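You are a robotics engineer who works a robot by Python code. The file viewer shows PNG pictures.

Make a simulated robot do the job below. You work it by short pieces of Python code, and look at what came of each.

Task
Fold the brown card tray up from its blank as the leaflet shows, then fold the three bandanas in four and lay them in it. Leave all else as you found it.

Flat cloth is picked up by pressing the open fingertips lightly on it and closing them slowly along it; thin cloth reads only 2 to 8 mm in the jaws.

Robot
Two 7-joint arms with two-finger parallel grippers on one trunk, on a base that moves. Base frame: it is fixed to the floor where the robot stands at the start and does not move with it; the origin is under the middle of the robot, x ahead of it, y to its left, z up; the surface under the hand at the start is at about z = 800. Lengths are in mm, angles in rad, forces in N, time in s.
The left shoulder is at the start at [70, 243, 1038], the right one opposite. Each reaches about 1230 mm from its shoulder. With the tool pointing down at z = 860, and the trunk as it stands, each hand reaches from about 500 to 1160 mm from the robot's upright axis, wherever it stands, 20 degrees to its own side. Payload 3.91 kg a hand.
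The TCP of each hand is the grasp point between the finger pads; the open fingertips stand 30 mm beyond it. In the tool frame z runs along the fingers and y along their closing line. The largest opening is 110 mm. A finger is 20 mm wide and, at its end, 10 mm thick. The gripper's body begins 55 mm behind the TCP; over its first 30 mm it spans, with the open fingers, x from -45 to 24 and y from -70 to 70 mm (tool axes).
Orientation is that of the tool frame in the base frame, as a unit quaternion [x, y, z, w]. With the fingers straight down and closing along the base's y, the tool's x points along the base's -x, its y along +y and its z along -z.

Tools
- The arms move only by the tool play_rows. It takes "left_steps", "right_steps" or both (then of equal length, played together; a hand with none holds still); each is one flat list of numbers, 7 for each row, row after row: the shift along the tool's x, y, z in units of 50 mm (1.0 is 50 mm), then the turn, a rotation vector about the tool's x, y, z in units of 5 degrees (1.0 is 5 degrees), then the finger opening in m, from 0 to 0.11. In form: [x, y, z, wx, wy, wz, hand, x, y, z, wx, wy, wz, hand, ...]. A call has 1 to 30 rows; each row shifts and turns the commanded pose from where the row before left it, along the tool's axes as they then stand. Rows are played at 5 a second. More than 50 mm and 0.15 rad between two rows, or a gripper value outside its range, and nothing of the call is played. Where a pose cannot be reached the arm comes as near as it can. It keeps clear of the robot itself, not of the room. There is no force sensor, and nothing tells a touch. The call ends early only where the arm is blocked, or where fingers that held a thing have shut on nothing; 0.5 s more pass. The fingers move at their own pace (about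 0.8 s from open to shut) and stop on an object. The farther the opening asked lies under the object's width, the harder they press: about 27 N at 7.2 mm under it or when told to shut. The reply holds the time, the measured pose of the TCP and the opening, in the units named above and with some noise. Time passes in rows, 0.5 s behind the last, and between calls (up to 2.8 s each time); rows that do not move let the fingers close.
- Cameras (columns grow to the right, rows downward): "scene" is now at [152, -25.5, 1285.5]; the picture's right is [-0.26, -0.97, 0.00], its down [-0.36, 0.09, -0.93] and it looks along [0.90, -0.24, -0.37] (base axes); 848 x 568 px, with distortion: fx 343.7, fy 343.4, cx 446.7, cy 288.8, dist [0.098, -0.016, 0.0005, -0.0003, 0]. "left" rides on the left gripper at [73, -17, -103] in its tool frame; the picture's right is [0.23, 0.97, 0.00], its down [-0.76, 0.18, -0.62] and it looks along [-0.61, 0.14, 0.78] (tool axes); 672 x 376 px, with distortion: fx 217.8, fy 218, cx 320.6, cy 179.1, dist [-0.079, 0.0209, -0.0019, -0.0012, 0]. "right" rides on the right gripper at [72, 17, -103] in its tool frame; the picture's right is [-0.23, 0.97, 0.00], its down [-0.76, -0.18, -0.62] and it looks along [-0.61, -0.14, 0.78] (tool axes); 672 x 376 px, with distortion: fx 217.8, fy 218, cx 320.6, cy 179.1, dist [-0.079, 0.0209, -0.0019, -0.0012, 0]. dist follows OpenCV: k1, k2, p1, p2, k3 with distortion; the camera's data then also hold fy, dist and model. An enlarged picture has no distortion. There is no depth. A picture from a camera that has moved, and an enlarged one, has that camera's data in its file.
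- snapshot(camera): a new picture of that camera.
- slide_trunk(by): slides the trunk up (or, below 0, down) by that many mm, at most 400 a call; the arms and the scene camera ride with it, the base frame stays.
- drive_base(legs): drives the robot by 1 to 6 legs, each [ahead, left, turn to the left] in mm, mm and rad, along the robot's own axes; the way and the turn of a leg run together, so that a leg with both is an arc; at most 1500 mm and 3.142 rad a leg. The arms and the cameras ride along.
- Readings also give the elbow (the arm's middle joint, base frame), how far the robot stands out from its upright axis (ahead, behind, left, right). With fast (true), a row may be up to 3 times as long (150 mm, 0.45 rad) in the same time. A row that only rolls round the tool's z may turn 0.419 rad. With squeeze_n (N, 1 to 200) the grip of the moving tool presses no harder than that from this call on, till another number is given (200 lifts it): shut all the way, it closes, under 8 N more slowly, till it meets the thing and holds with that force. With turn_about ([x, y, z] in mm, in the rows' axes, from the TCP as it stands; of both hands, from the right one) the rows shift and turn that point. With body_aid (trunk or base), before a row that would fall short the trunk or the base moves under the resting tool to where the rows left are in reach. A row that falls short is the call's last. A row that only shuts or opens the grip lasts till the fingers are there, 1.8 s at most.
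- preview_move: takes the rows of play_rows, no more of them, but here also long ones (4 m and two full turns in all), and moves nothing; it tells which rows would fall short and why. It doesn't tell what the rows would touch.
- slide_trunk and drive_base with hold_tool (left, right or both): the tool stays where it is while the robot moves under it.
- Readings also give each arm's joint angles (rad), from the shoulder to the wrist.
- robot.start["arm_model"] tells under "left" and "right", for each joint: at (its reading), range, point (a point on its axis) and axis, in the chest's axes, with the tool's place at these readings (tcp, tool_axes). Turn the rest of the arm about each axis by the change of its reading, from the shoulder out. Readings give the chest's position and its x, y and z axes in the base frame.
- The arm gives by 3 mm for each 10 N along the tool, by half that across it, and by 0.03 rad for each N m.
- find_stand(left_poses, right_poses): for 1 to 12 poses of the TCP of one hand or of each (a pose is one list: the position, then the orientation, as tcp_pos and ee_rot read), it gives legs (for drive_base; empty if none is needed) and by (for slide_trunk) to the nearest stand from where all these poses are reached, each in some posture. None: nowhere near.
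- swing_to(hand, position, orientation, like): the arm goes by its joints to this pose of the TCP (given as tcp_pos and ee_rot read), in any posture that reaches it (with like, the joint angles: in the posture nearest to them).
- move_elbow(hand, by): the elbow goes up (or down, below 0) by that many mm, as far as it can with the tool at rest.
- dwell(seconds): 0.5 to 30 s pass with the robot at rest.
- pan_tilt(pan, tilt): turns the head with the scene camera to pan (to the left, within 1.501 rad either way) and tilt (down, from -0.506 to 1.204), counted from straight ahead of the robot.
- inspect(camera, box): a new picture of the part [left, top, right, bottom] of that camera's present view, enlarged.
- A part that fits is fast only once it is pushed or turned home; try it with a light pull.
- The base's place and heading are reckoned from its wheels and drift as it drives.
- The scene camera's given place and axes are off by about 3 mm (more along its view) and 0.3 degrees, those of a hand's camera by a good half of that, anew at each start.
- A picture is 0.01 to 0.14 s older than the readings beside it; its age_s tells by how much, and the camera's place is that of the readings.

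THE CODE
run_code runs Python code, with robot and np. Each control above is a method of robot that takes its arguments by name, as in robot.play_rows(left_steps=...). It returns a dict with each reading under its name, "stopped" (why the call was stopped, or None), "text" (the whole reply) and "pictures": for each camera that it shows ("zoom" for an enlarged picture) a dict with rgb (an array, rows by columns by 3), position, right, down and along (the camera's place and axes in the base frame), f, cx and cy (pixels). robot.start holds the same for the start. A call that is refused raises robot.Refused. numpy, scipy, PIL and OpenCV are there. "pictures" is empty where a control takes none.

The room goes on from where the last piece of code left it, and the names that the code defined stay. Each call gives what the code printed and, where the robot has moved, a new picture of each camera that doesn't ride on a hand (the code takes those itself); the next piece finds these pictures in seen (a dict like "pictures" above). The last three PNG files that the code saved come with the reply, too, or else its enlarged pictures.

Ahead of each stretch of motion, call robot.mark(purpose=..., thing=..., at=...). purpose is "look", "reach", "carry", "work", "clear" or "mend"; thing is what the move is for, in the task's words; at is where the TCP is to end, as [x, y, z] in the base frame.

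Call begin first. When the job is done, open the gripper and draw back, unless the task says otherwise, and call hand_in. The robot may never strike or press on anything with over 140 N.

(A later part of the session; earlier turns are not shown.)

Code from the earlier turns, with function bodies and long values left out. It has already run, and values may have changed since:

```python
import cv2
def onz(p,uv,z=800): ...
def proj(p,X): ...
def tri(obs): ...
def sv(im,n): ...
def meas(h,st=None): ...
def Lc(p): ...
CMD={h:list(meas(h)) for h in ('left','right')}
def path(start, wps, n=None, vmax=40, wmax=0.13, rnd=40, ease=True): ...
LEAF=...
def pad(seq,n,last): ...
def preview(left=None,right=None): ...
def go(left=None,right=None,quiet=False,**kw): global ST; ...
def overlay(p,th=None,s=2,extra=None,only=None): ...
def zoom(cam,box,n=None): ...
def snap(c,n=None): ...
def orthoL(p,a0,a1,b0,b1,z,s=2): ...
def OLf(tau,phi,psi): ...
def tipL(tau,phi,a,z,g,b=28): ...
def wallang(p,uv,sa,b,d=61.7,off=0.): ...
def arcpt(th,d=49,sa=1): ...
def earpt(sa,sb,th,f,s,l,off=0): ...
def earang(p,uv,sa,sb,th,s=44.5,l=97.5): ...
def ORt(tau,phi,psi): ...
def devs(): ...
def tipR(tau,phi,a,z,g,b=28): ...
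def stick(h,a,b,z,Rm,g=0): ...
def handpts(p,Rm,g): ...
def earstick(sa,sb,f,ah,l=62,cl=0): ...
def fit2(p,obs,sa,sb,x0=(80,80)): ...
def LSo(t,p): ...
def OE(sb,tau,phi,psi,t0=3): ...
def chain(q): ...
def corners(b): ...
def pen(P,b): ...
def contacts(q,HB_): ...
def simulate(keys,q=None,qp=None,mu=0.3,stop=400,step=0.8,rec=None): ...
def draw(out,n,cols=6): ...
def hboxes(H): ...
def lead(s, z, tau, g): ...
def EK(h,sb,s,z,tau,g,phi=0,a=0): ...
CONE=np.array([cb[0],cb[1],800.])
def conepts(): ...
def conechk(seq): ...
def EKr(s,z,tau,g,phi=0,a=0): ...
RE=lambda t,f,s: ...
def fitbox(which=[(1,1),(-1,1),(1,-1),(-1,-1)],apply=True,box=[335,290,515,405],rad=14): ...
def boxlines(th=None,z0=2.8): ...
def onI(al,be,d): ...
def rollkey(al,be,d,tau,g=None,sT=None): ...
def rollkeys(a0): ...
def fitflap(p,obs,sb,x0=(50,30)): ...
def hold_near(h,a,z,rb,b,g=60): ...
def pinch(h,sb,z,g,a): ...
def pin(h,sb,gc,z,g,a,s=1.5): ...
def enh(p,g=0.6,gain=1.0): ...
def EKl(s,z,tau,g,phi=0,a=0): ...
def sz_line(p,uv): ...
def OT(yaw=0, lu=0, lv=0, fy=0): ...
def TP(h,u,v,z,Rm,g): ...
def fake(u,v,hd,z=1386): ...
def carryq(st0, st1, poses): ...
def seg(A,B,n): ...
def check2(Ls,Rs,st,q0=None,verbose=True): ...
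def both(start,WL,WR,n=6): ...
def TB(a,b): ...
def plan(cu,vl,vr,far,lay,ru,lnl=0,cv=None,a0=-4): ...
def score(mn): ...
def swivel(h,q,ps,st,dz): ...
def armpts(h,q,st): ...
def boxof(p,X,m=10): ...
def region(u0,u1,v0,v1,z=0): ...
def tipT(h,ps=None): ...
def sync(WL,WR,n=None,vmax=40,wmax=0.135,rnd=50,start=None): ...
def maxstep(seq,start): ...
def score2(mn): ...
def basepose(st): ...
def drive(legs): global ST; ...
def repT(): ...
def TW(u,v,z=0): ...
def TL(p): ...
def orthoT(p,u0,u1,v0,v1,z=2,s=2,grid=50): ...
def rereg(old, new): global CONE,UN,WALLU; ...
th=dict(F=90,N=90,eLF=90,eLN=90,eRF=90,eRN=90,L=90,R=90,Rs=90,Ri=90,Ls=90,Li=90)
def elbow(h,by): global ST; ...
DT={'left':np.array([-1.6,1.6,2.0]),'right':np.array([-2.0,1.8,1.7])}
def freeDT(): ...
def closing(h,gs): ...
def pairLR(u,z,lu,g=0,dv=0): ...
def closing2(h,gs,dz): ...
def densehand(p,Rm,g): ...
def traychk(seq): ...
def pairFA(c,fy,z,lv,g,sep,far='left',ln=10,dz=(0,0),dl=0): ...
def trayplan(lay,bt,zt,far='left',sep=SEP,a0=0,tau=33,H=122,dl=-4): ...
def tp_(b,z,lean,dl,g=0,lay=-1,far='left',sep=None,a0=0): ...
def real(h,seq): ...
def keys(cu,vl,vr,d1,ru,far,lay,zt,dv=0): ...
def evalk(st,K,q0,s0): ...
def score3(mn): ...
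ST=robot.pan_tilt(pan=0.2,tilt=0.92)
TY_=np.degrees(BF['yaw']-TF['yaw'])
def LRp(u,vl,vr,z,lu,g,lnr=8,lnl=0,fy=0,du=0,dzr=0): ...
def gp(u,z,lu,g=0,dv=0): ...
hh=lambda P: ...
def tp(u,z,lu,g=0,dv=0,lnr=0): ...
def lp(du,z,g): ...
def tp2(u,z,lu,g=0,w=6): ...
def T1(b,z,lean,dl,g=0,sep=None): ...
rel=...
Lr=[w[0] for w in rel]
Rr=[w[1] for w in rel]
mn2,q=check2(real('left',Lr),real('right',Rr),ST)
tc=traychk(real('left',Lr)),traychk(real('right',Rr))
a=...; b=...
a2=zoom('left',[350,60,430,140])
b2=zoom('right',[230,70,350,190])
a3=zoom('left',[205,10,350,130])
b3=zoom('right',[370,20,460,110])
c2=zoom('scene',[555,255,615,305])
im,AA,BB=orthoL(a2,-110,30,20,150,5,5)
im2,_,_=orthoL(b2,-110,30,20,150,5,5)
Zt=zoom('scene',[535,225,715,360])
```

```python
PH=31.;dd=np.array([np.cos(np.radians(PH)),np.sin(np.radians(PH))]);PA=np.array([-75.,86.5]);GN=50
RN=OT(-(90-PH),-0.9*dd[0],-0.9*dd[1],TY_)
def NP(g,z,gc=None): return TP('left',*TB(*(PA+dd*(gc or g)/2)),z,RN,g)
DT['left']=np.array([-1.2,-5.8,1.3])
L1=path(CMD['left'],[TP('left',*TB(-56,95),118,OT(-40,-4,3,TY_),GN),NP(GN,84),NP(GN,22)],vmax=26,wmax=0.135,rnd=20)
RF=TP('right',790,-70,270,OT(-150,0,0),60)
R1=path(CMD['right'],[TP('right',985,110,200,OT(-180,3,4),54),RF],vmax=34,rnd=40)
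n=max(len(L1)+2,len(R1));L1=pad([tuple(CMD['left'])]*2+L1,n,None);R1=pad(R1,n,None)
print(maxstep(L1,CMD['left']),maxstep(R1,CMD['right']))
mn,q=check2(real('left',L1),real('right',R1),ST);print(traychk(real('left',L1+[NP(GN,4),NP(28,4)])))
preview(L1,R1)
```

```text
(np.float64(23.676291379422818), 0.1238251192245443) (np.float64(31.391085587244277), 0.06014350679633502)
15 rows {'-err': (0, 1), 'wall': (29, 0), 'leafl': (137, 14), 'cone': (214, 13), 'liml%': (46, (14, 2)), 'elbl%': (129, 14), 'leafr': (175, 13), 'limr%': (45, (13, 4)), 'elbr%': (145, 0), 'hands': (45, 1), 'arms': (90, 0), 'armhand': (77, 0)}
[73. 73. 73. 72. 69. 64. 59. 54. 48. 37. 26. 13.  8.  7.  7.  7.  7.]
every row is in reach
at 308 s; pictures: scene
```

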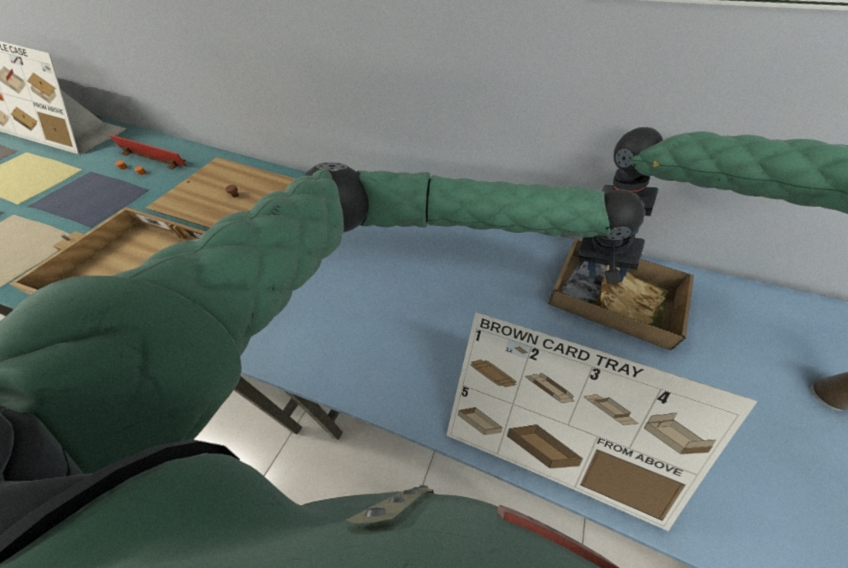

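```python
robot.mark(purpose='mend',thing="the grey bandana's corners",at=list(map(float,L1[-1][0])))
go(L1,R1,quiet=True);repT();freeDT()
print(Lc(meas('left')[0]+meas('left')[1]@[0,0,30]),PA+dd*25)
a2=zoom('left',[220,60,430,215]);c2=zoom('scene',[545,225,635,320])
def foot(g):
    p,Rm,_=meas('left');P_=[]
    for s_ in(-1,1):
        for x in(-10,10):
            for y in(0,10):
                X=p+Rm@[x,s_*(g/2+y),30];X[2]=805;P_.append(X)
    return P_
def marks(p,P_,g=.7):
    im=np.ascontiguousarray(enh(p,g))
    for X in P_: cv2.drawMarker(im,tuple(int(round(v)) for v in proj(p,X)[0]),(255,0,0),cv2.MARKER_CROSS,9,1)
    return im
sv(marks(a2,foot(50)),'z2.png');sv(marks(c2,foot(50)),'z3.png')
```

```text
left tip [888.5 264.1  22.4] dev [-1.  -5.1  1.7] rot [ 0.1 -0.  -0. ] gap 50.9 q [1.24, 0.07, -1.77, 1.32, 1.27, -1.27, 0.03] elb [653. 687. 404.]
right tip [789.4 -68.3 270.3] dev [-4.9 -6.4  3.3] rot [ 0.1  0.2 -0.4] gap 58.2 q [1.54, 1.46, -1.72, 2.09, -1.67, 1.42, 0.28] elb [ 405. -389.  578.]
t 312.6 chest [131.7 346.4 585.2]
[-53.5 100.1  22.4] [-53.6  99.4]
at 313 s; pictures: scene, z2.png, z3.png
```

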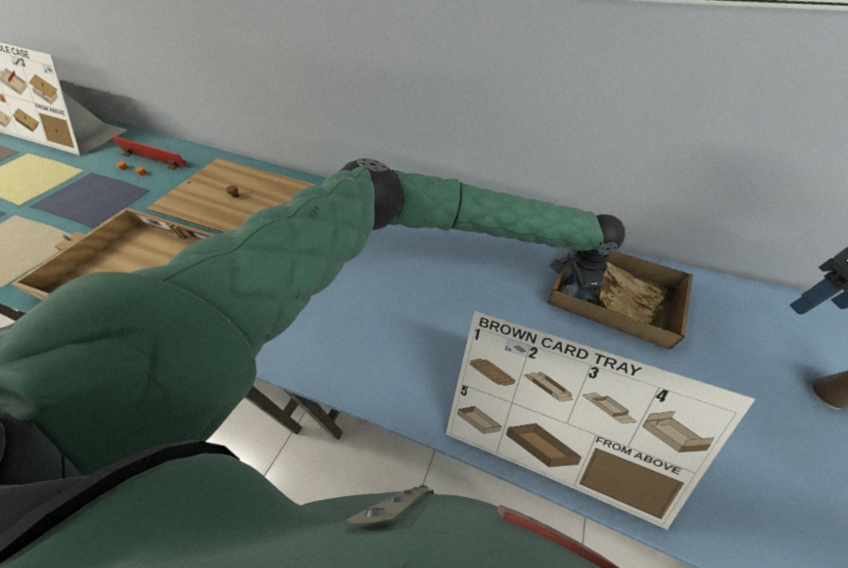

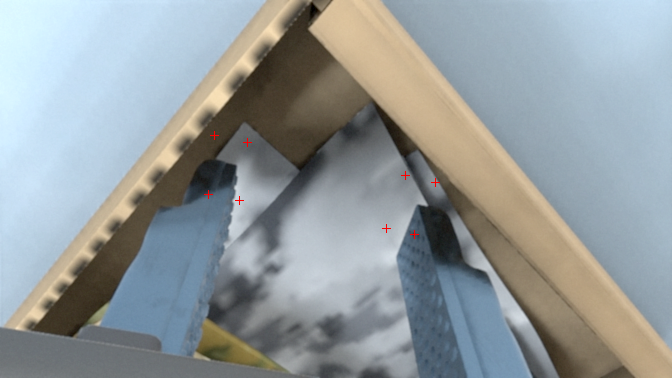

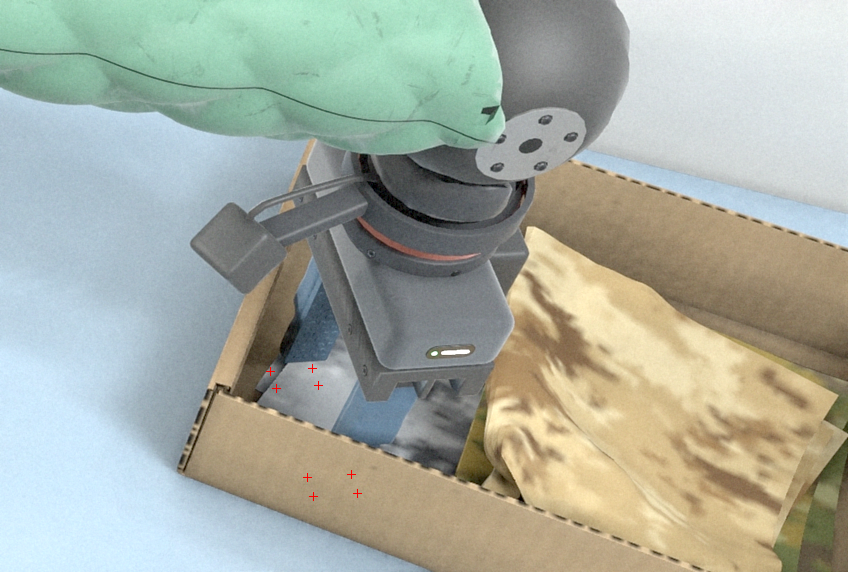

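```python
seq=[NP(50,12),NP(50,5.5),NP(50,2.2),NP(50,2.0),NP(45.5,2),NP(41,2),NP(36.5,2),NP(32,2),NP(28,2),NP(28,2.2)]
robot.mark(purpose='mend',thing="the grey bandana's corners",at=list(map(float,seq[-1][0])))
go(seq,None,quiet=True);repT()
a2=zoom('left',[220,60,430,215]);sv(enh(a2,.7),'z2.png')
c2=zoom('scene',[545,225,635,320]);sv(enh(c2,.7),'z3.png')
```

```text
left tip [880.9 259.1   4.9] dev [ 1.3 -4.9  4.4] rot [ 0.1 -0.4 -0. ] gap 27.7 q [1.23, 0.07, -1.79, 1.31, 1.26, -1.25, 0.04] elb [651. 682. 396.]
right tip [789.1 -67.9 270.4] dev [-5.2 -6.   3.4] rot [ 0.1  0.2 -0.4] gap 58.2 q [1.54, 1.46, -1.72, 2.09, -1.67, 1.42, 0.28] elb [ 405. -389.  577.]
t 314.6 chest [130.8 346.5 584.7]
at 315 s; pictures: scene, z2.png, z3.png
```

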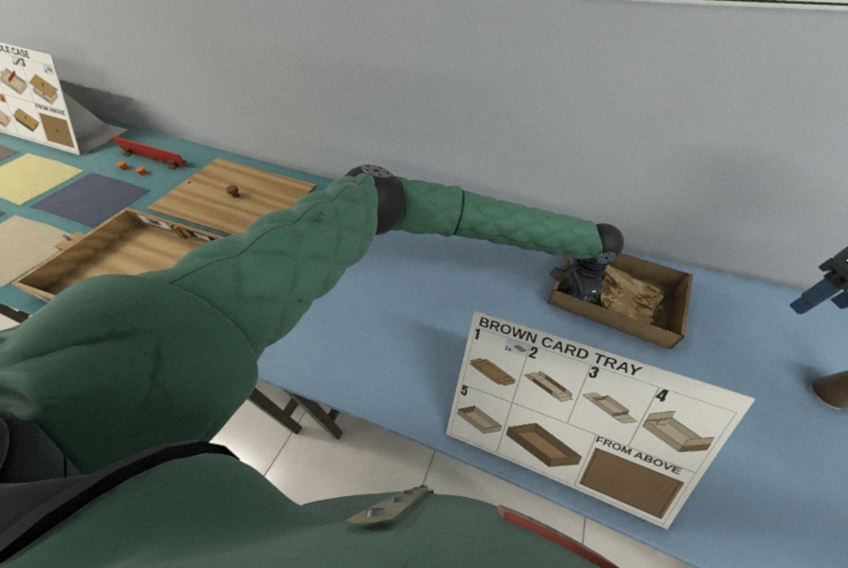

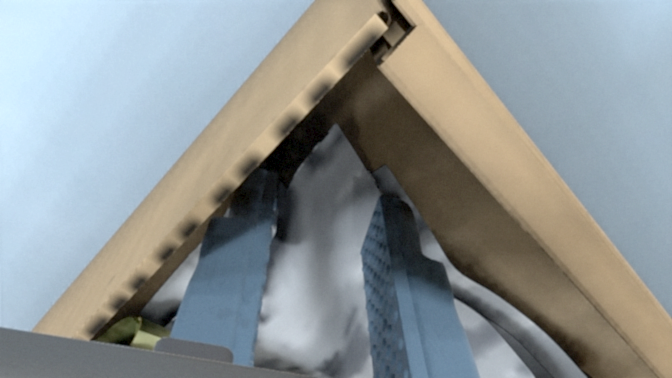

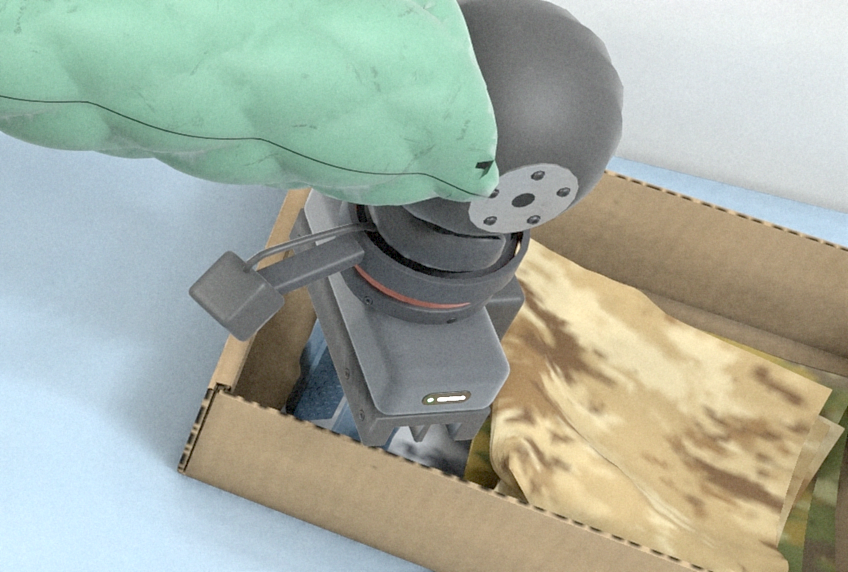

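```python
seq=[NP(28,7,30),NP(28,20,32),NP(28,48,36),NP(28,78,44),NP(34,100,56)]
robot.mark(purpose='clear',thing="the grey bandana",at=list(map(float,seq[-1][0])))
go(seq,None,quiet=True);repT()
a2=zoom('left',[240,70,450,215]);sv(enh(a2,.7),'z2.png')
c2=zoom('scene',[540,225,720,360]);sv(enh(c2,.7),'z3.png')
im,AA,BB=orthoL(a2,-110,110,0,150,5,4);im2,_,_=orthoL(c2,-110,110,0,150,5,4)
sv(np.hstack([enh(dict(rgb=im),.7),enh(dict(rgb=im2),.7)]),'t.png')
```

```text
left tip [891.8 264.8 100.3] dev [-0.3 -5.1  2. ] rot [ 0.1 -0.  -0.2] gap 34.2 q [1.32, 0.1, -1.73, 1.41, 1.33, -1.35, 0.05] elb [663. 703. 446.]
right tip [789.2 -68.1 270.3] dev [-5.1 -6.2  3.3] rot [ 0.1  0.2 -0.4] gap 58.2 q [1.54, 1.46, -1.72, 2.09, -1.67, 1.42, 0.28] elb [ 405. -389.  577.]
t 316.1 chest [131.6 346.3 583.8]
at 316 s; pictures: scene, z2.png, z3.png, t.png
```

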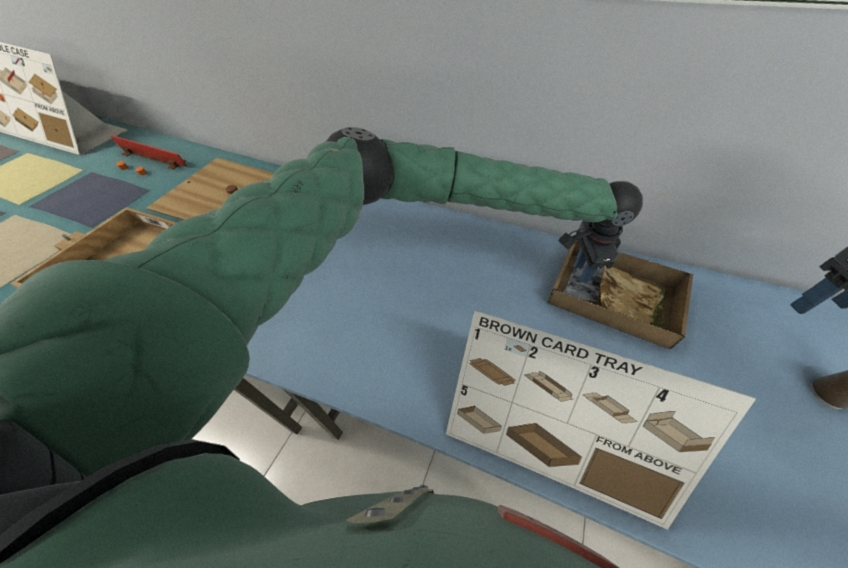

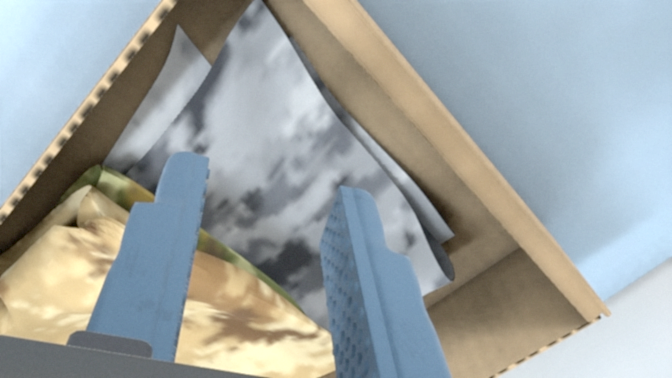

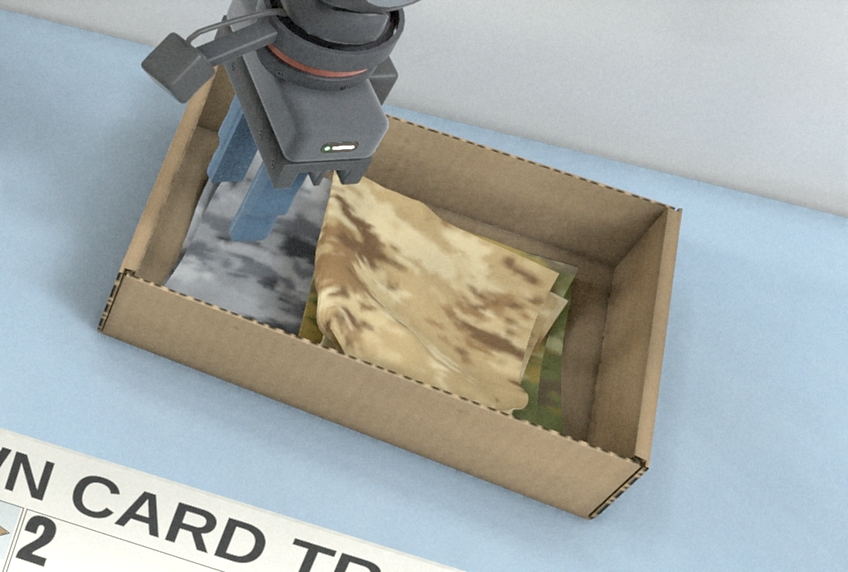

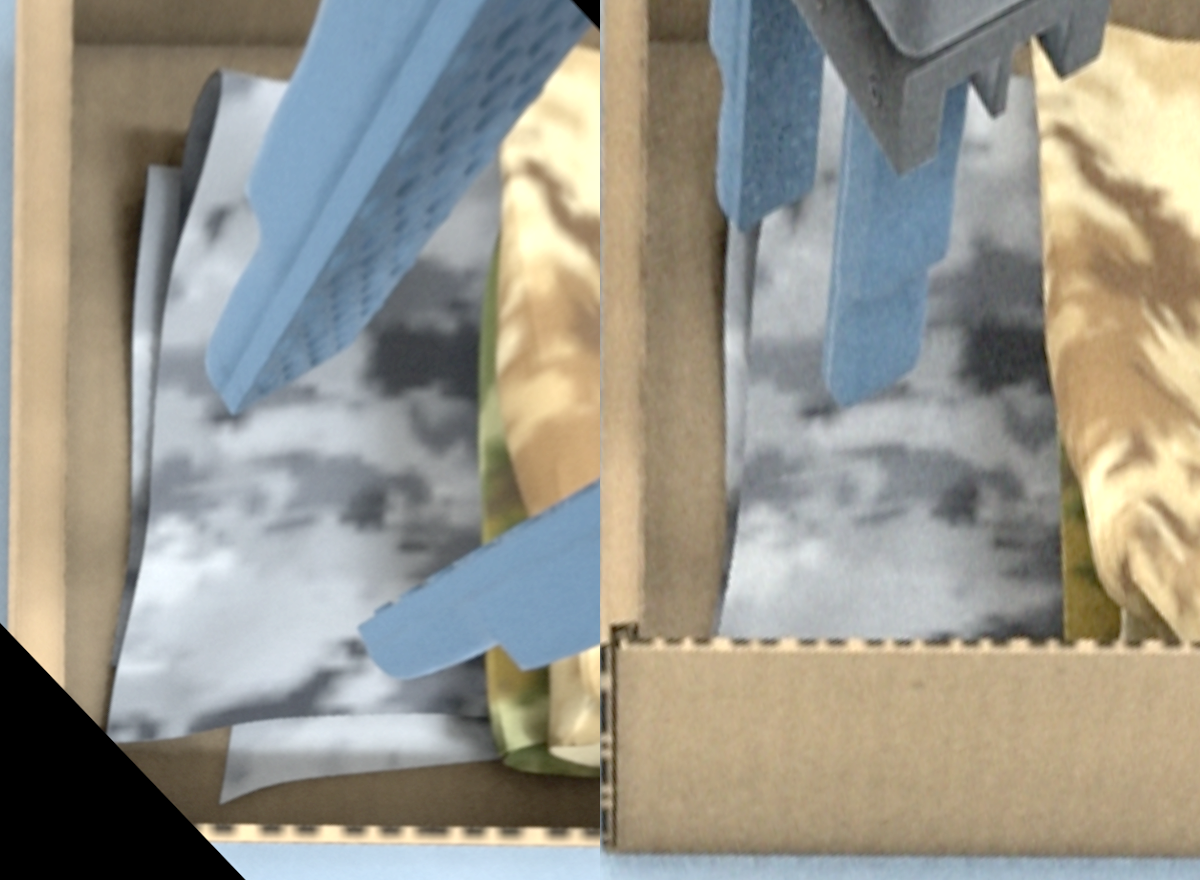

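```python
L1=path(CMD['left'],[TP('left',860,380,190,OT(-60,0,0),56),TP('left',770,640,270,OT(-50,0,0),70)],vmax=36,rnd=50)
mn,q=check2(real('left',L1),pad([],len(L1),CMD['right']),ST)
if mn['leafl']>40 and mn['-err']>-1:
    robot.mark(purpose='clear',thing='the filled tray',at=list(map(float,L1[-1][0])))
    go(L1,None,quiet=True);repT()
    s=snap('scene')
    c2=zoom('scene',[540,225,720,360]);sv(enh(c2,.8),'z3.png')
    Z=zoom('scene',[420,200,848,540]);sv(overlay(Z,th,1.3,extra=LEAF['top']+LEAF['bot']+[CONE],only=['F','N','pR','pL']),'o.png')
    za=zoom('scene',[545,278,575,305]);zb=zoom('scene',[662,325,695,355]);sv(np.hstack([enh(za,.8),enh(zb,.8)]),'z.png')
```

```text
14 rows {'-err': (0, 1), 'wall': (179, 0), 'leafl': (176, 8), 'cone': (217, 0), 'liml%': (52, (13, 4)), 'elbl%': (141, 0), 'leafr': (174, 0), 'limr%': (45, (0, 4)), 'elbr%': (206, 0), 'hands': (206, 0), 'arms': (284, 0), 'armhand': (214, 0)}
left tip [771.5 639.6 270.3] dev [ 0.5 -5.7  2. ] rot [ 0.3  0.2 -0.1] gap 69.4 q [1.49, 0.85, -1.65, 2.01, 1.45, -1.47, 0.14] elb [ 467. 1040.  551.]
right tip [789.5 -68.1 270.1] dev [-4.9 -6.2  3.1] rot [ 0.1  0.2 -0.4] gap 58.2 q [1.54, 1.46, -1.72, 2.08, -1.67, 1.41, 0.27] elb [ 404. -389.  577.]
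t 319.4 chest [129.6 350.6 584.6]
at 319 s; pictures: scene, z3.png, o.png, z.png
```

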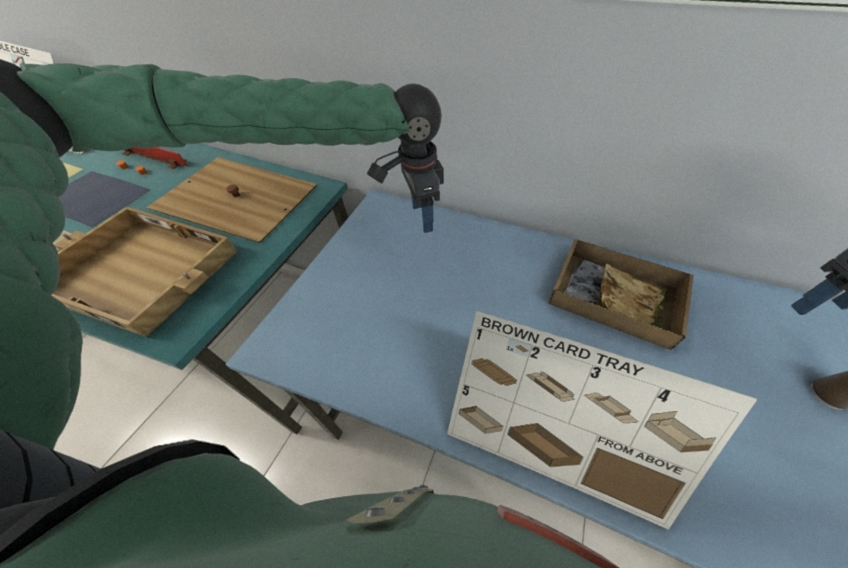

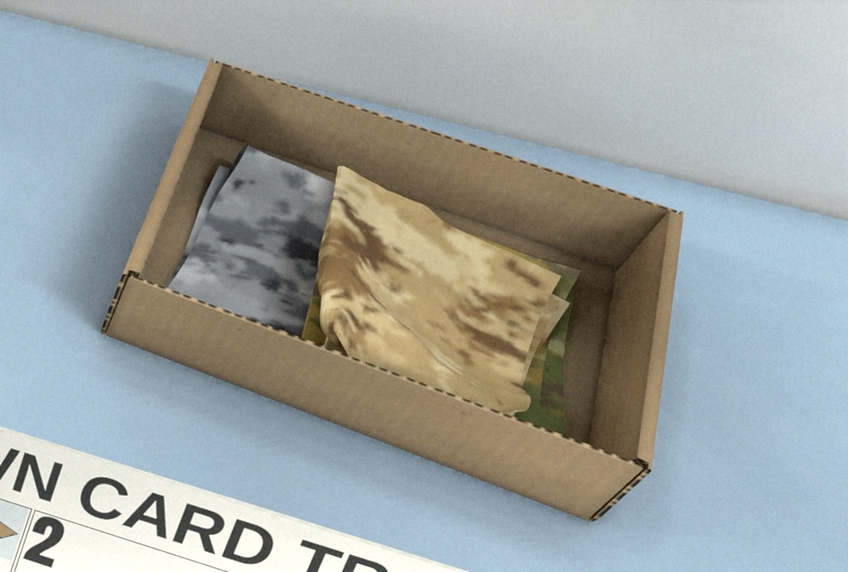

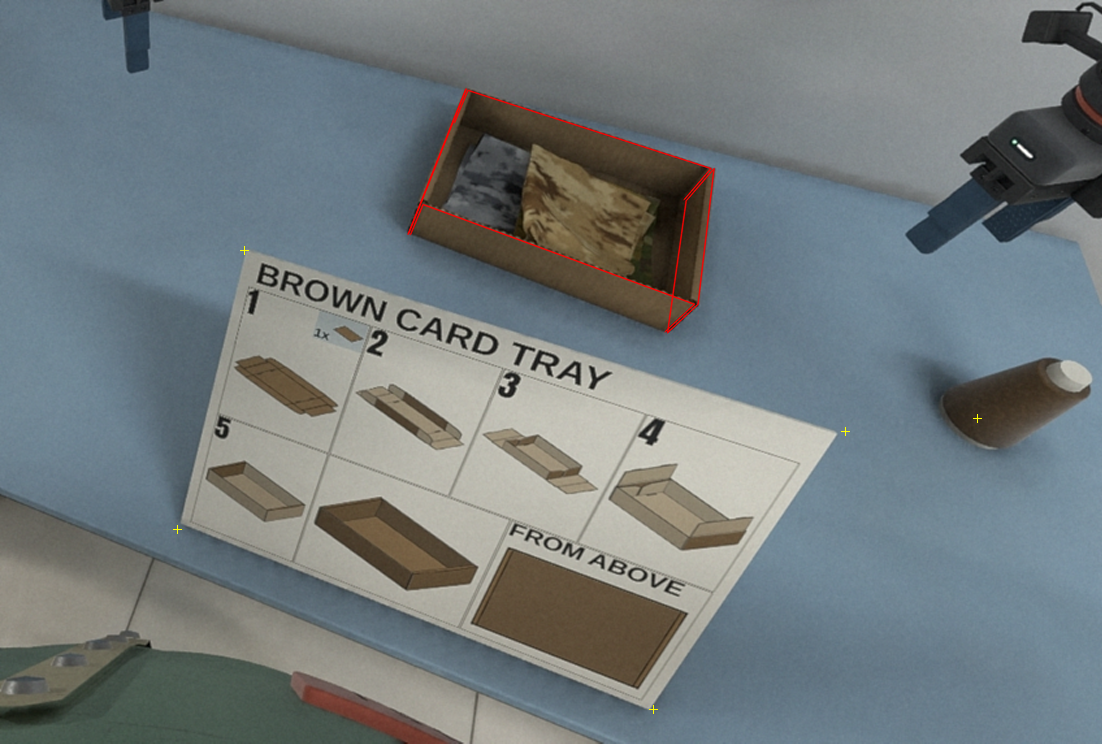

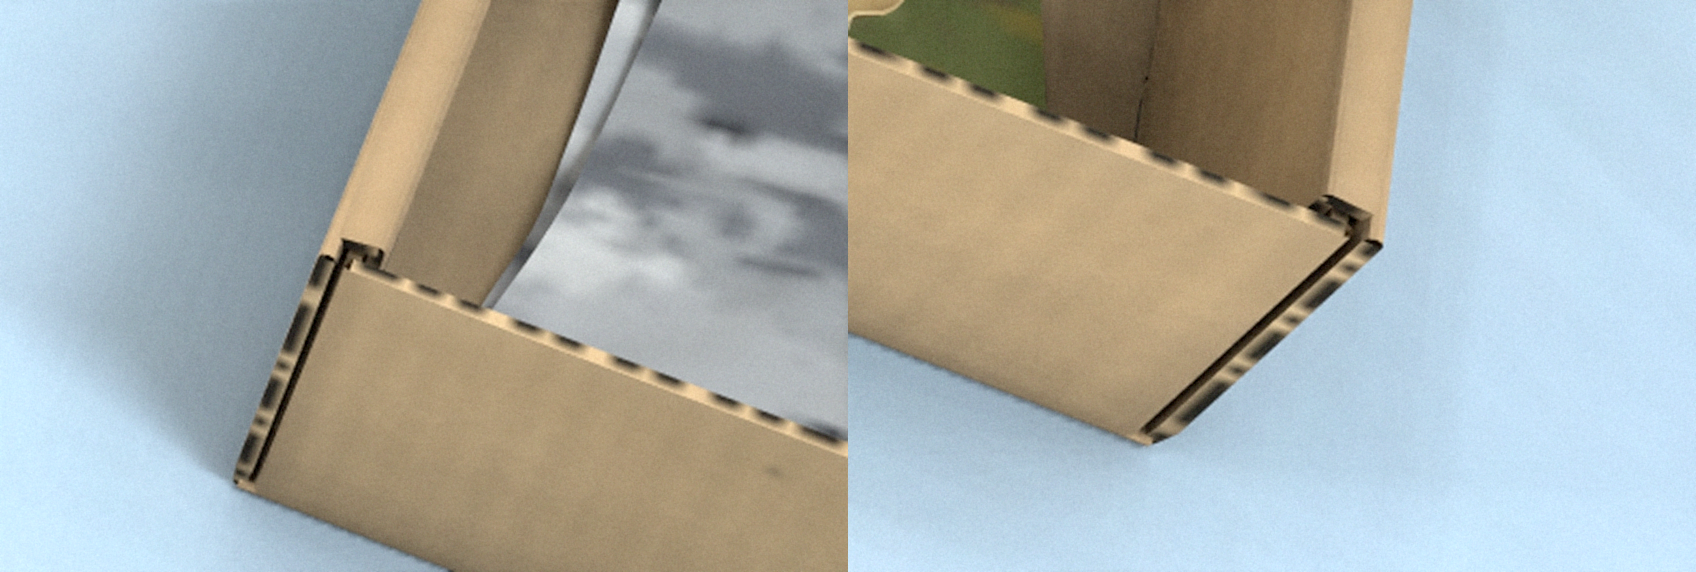

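Request:
hand_in()

```text
Handed in.
```

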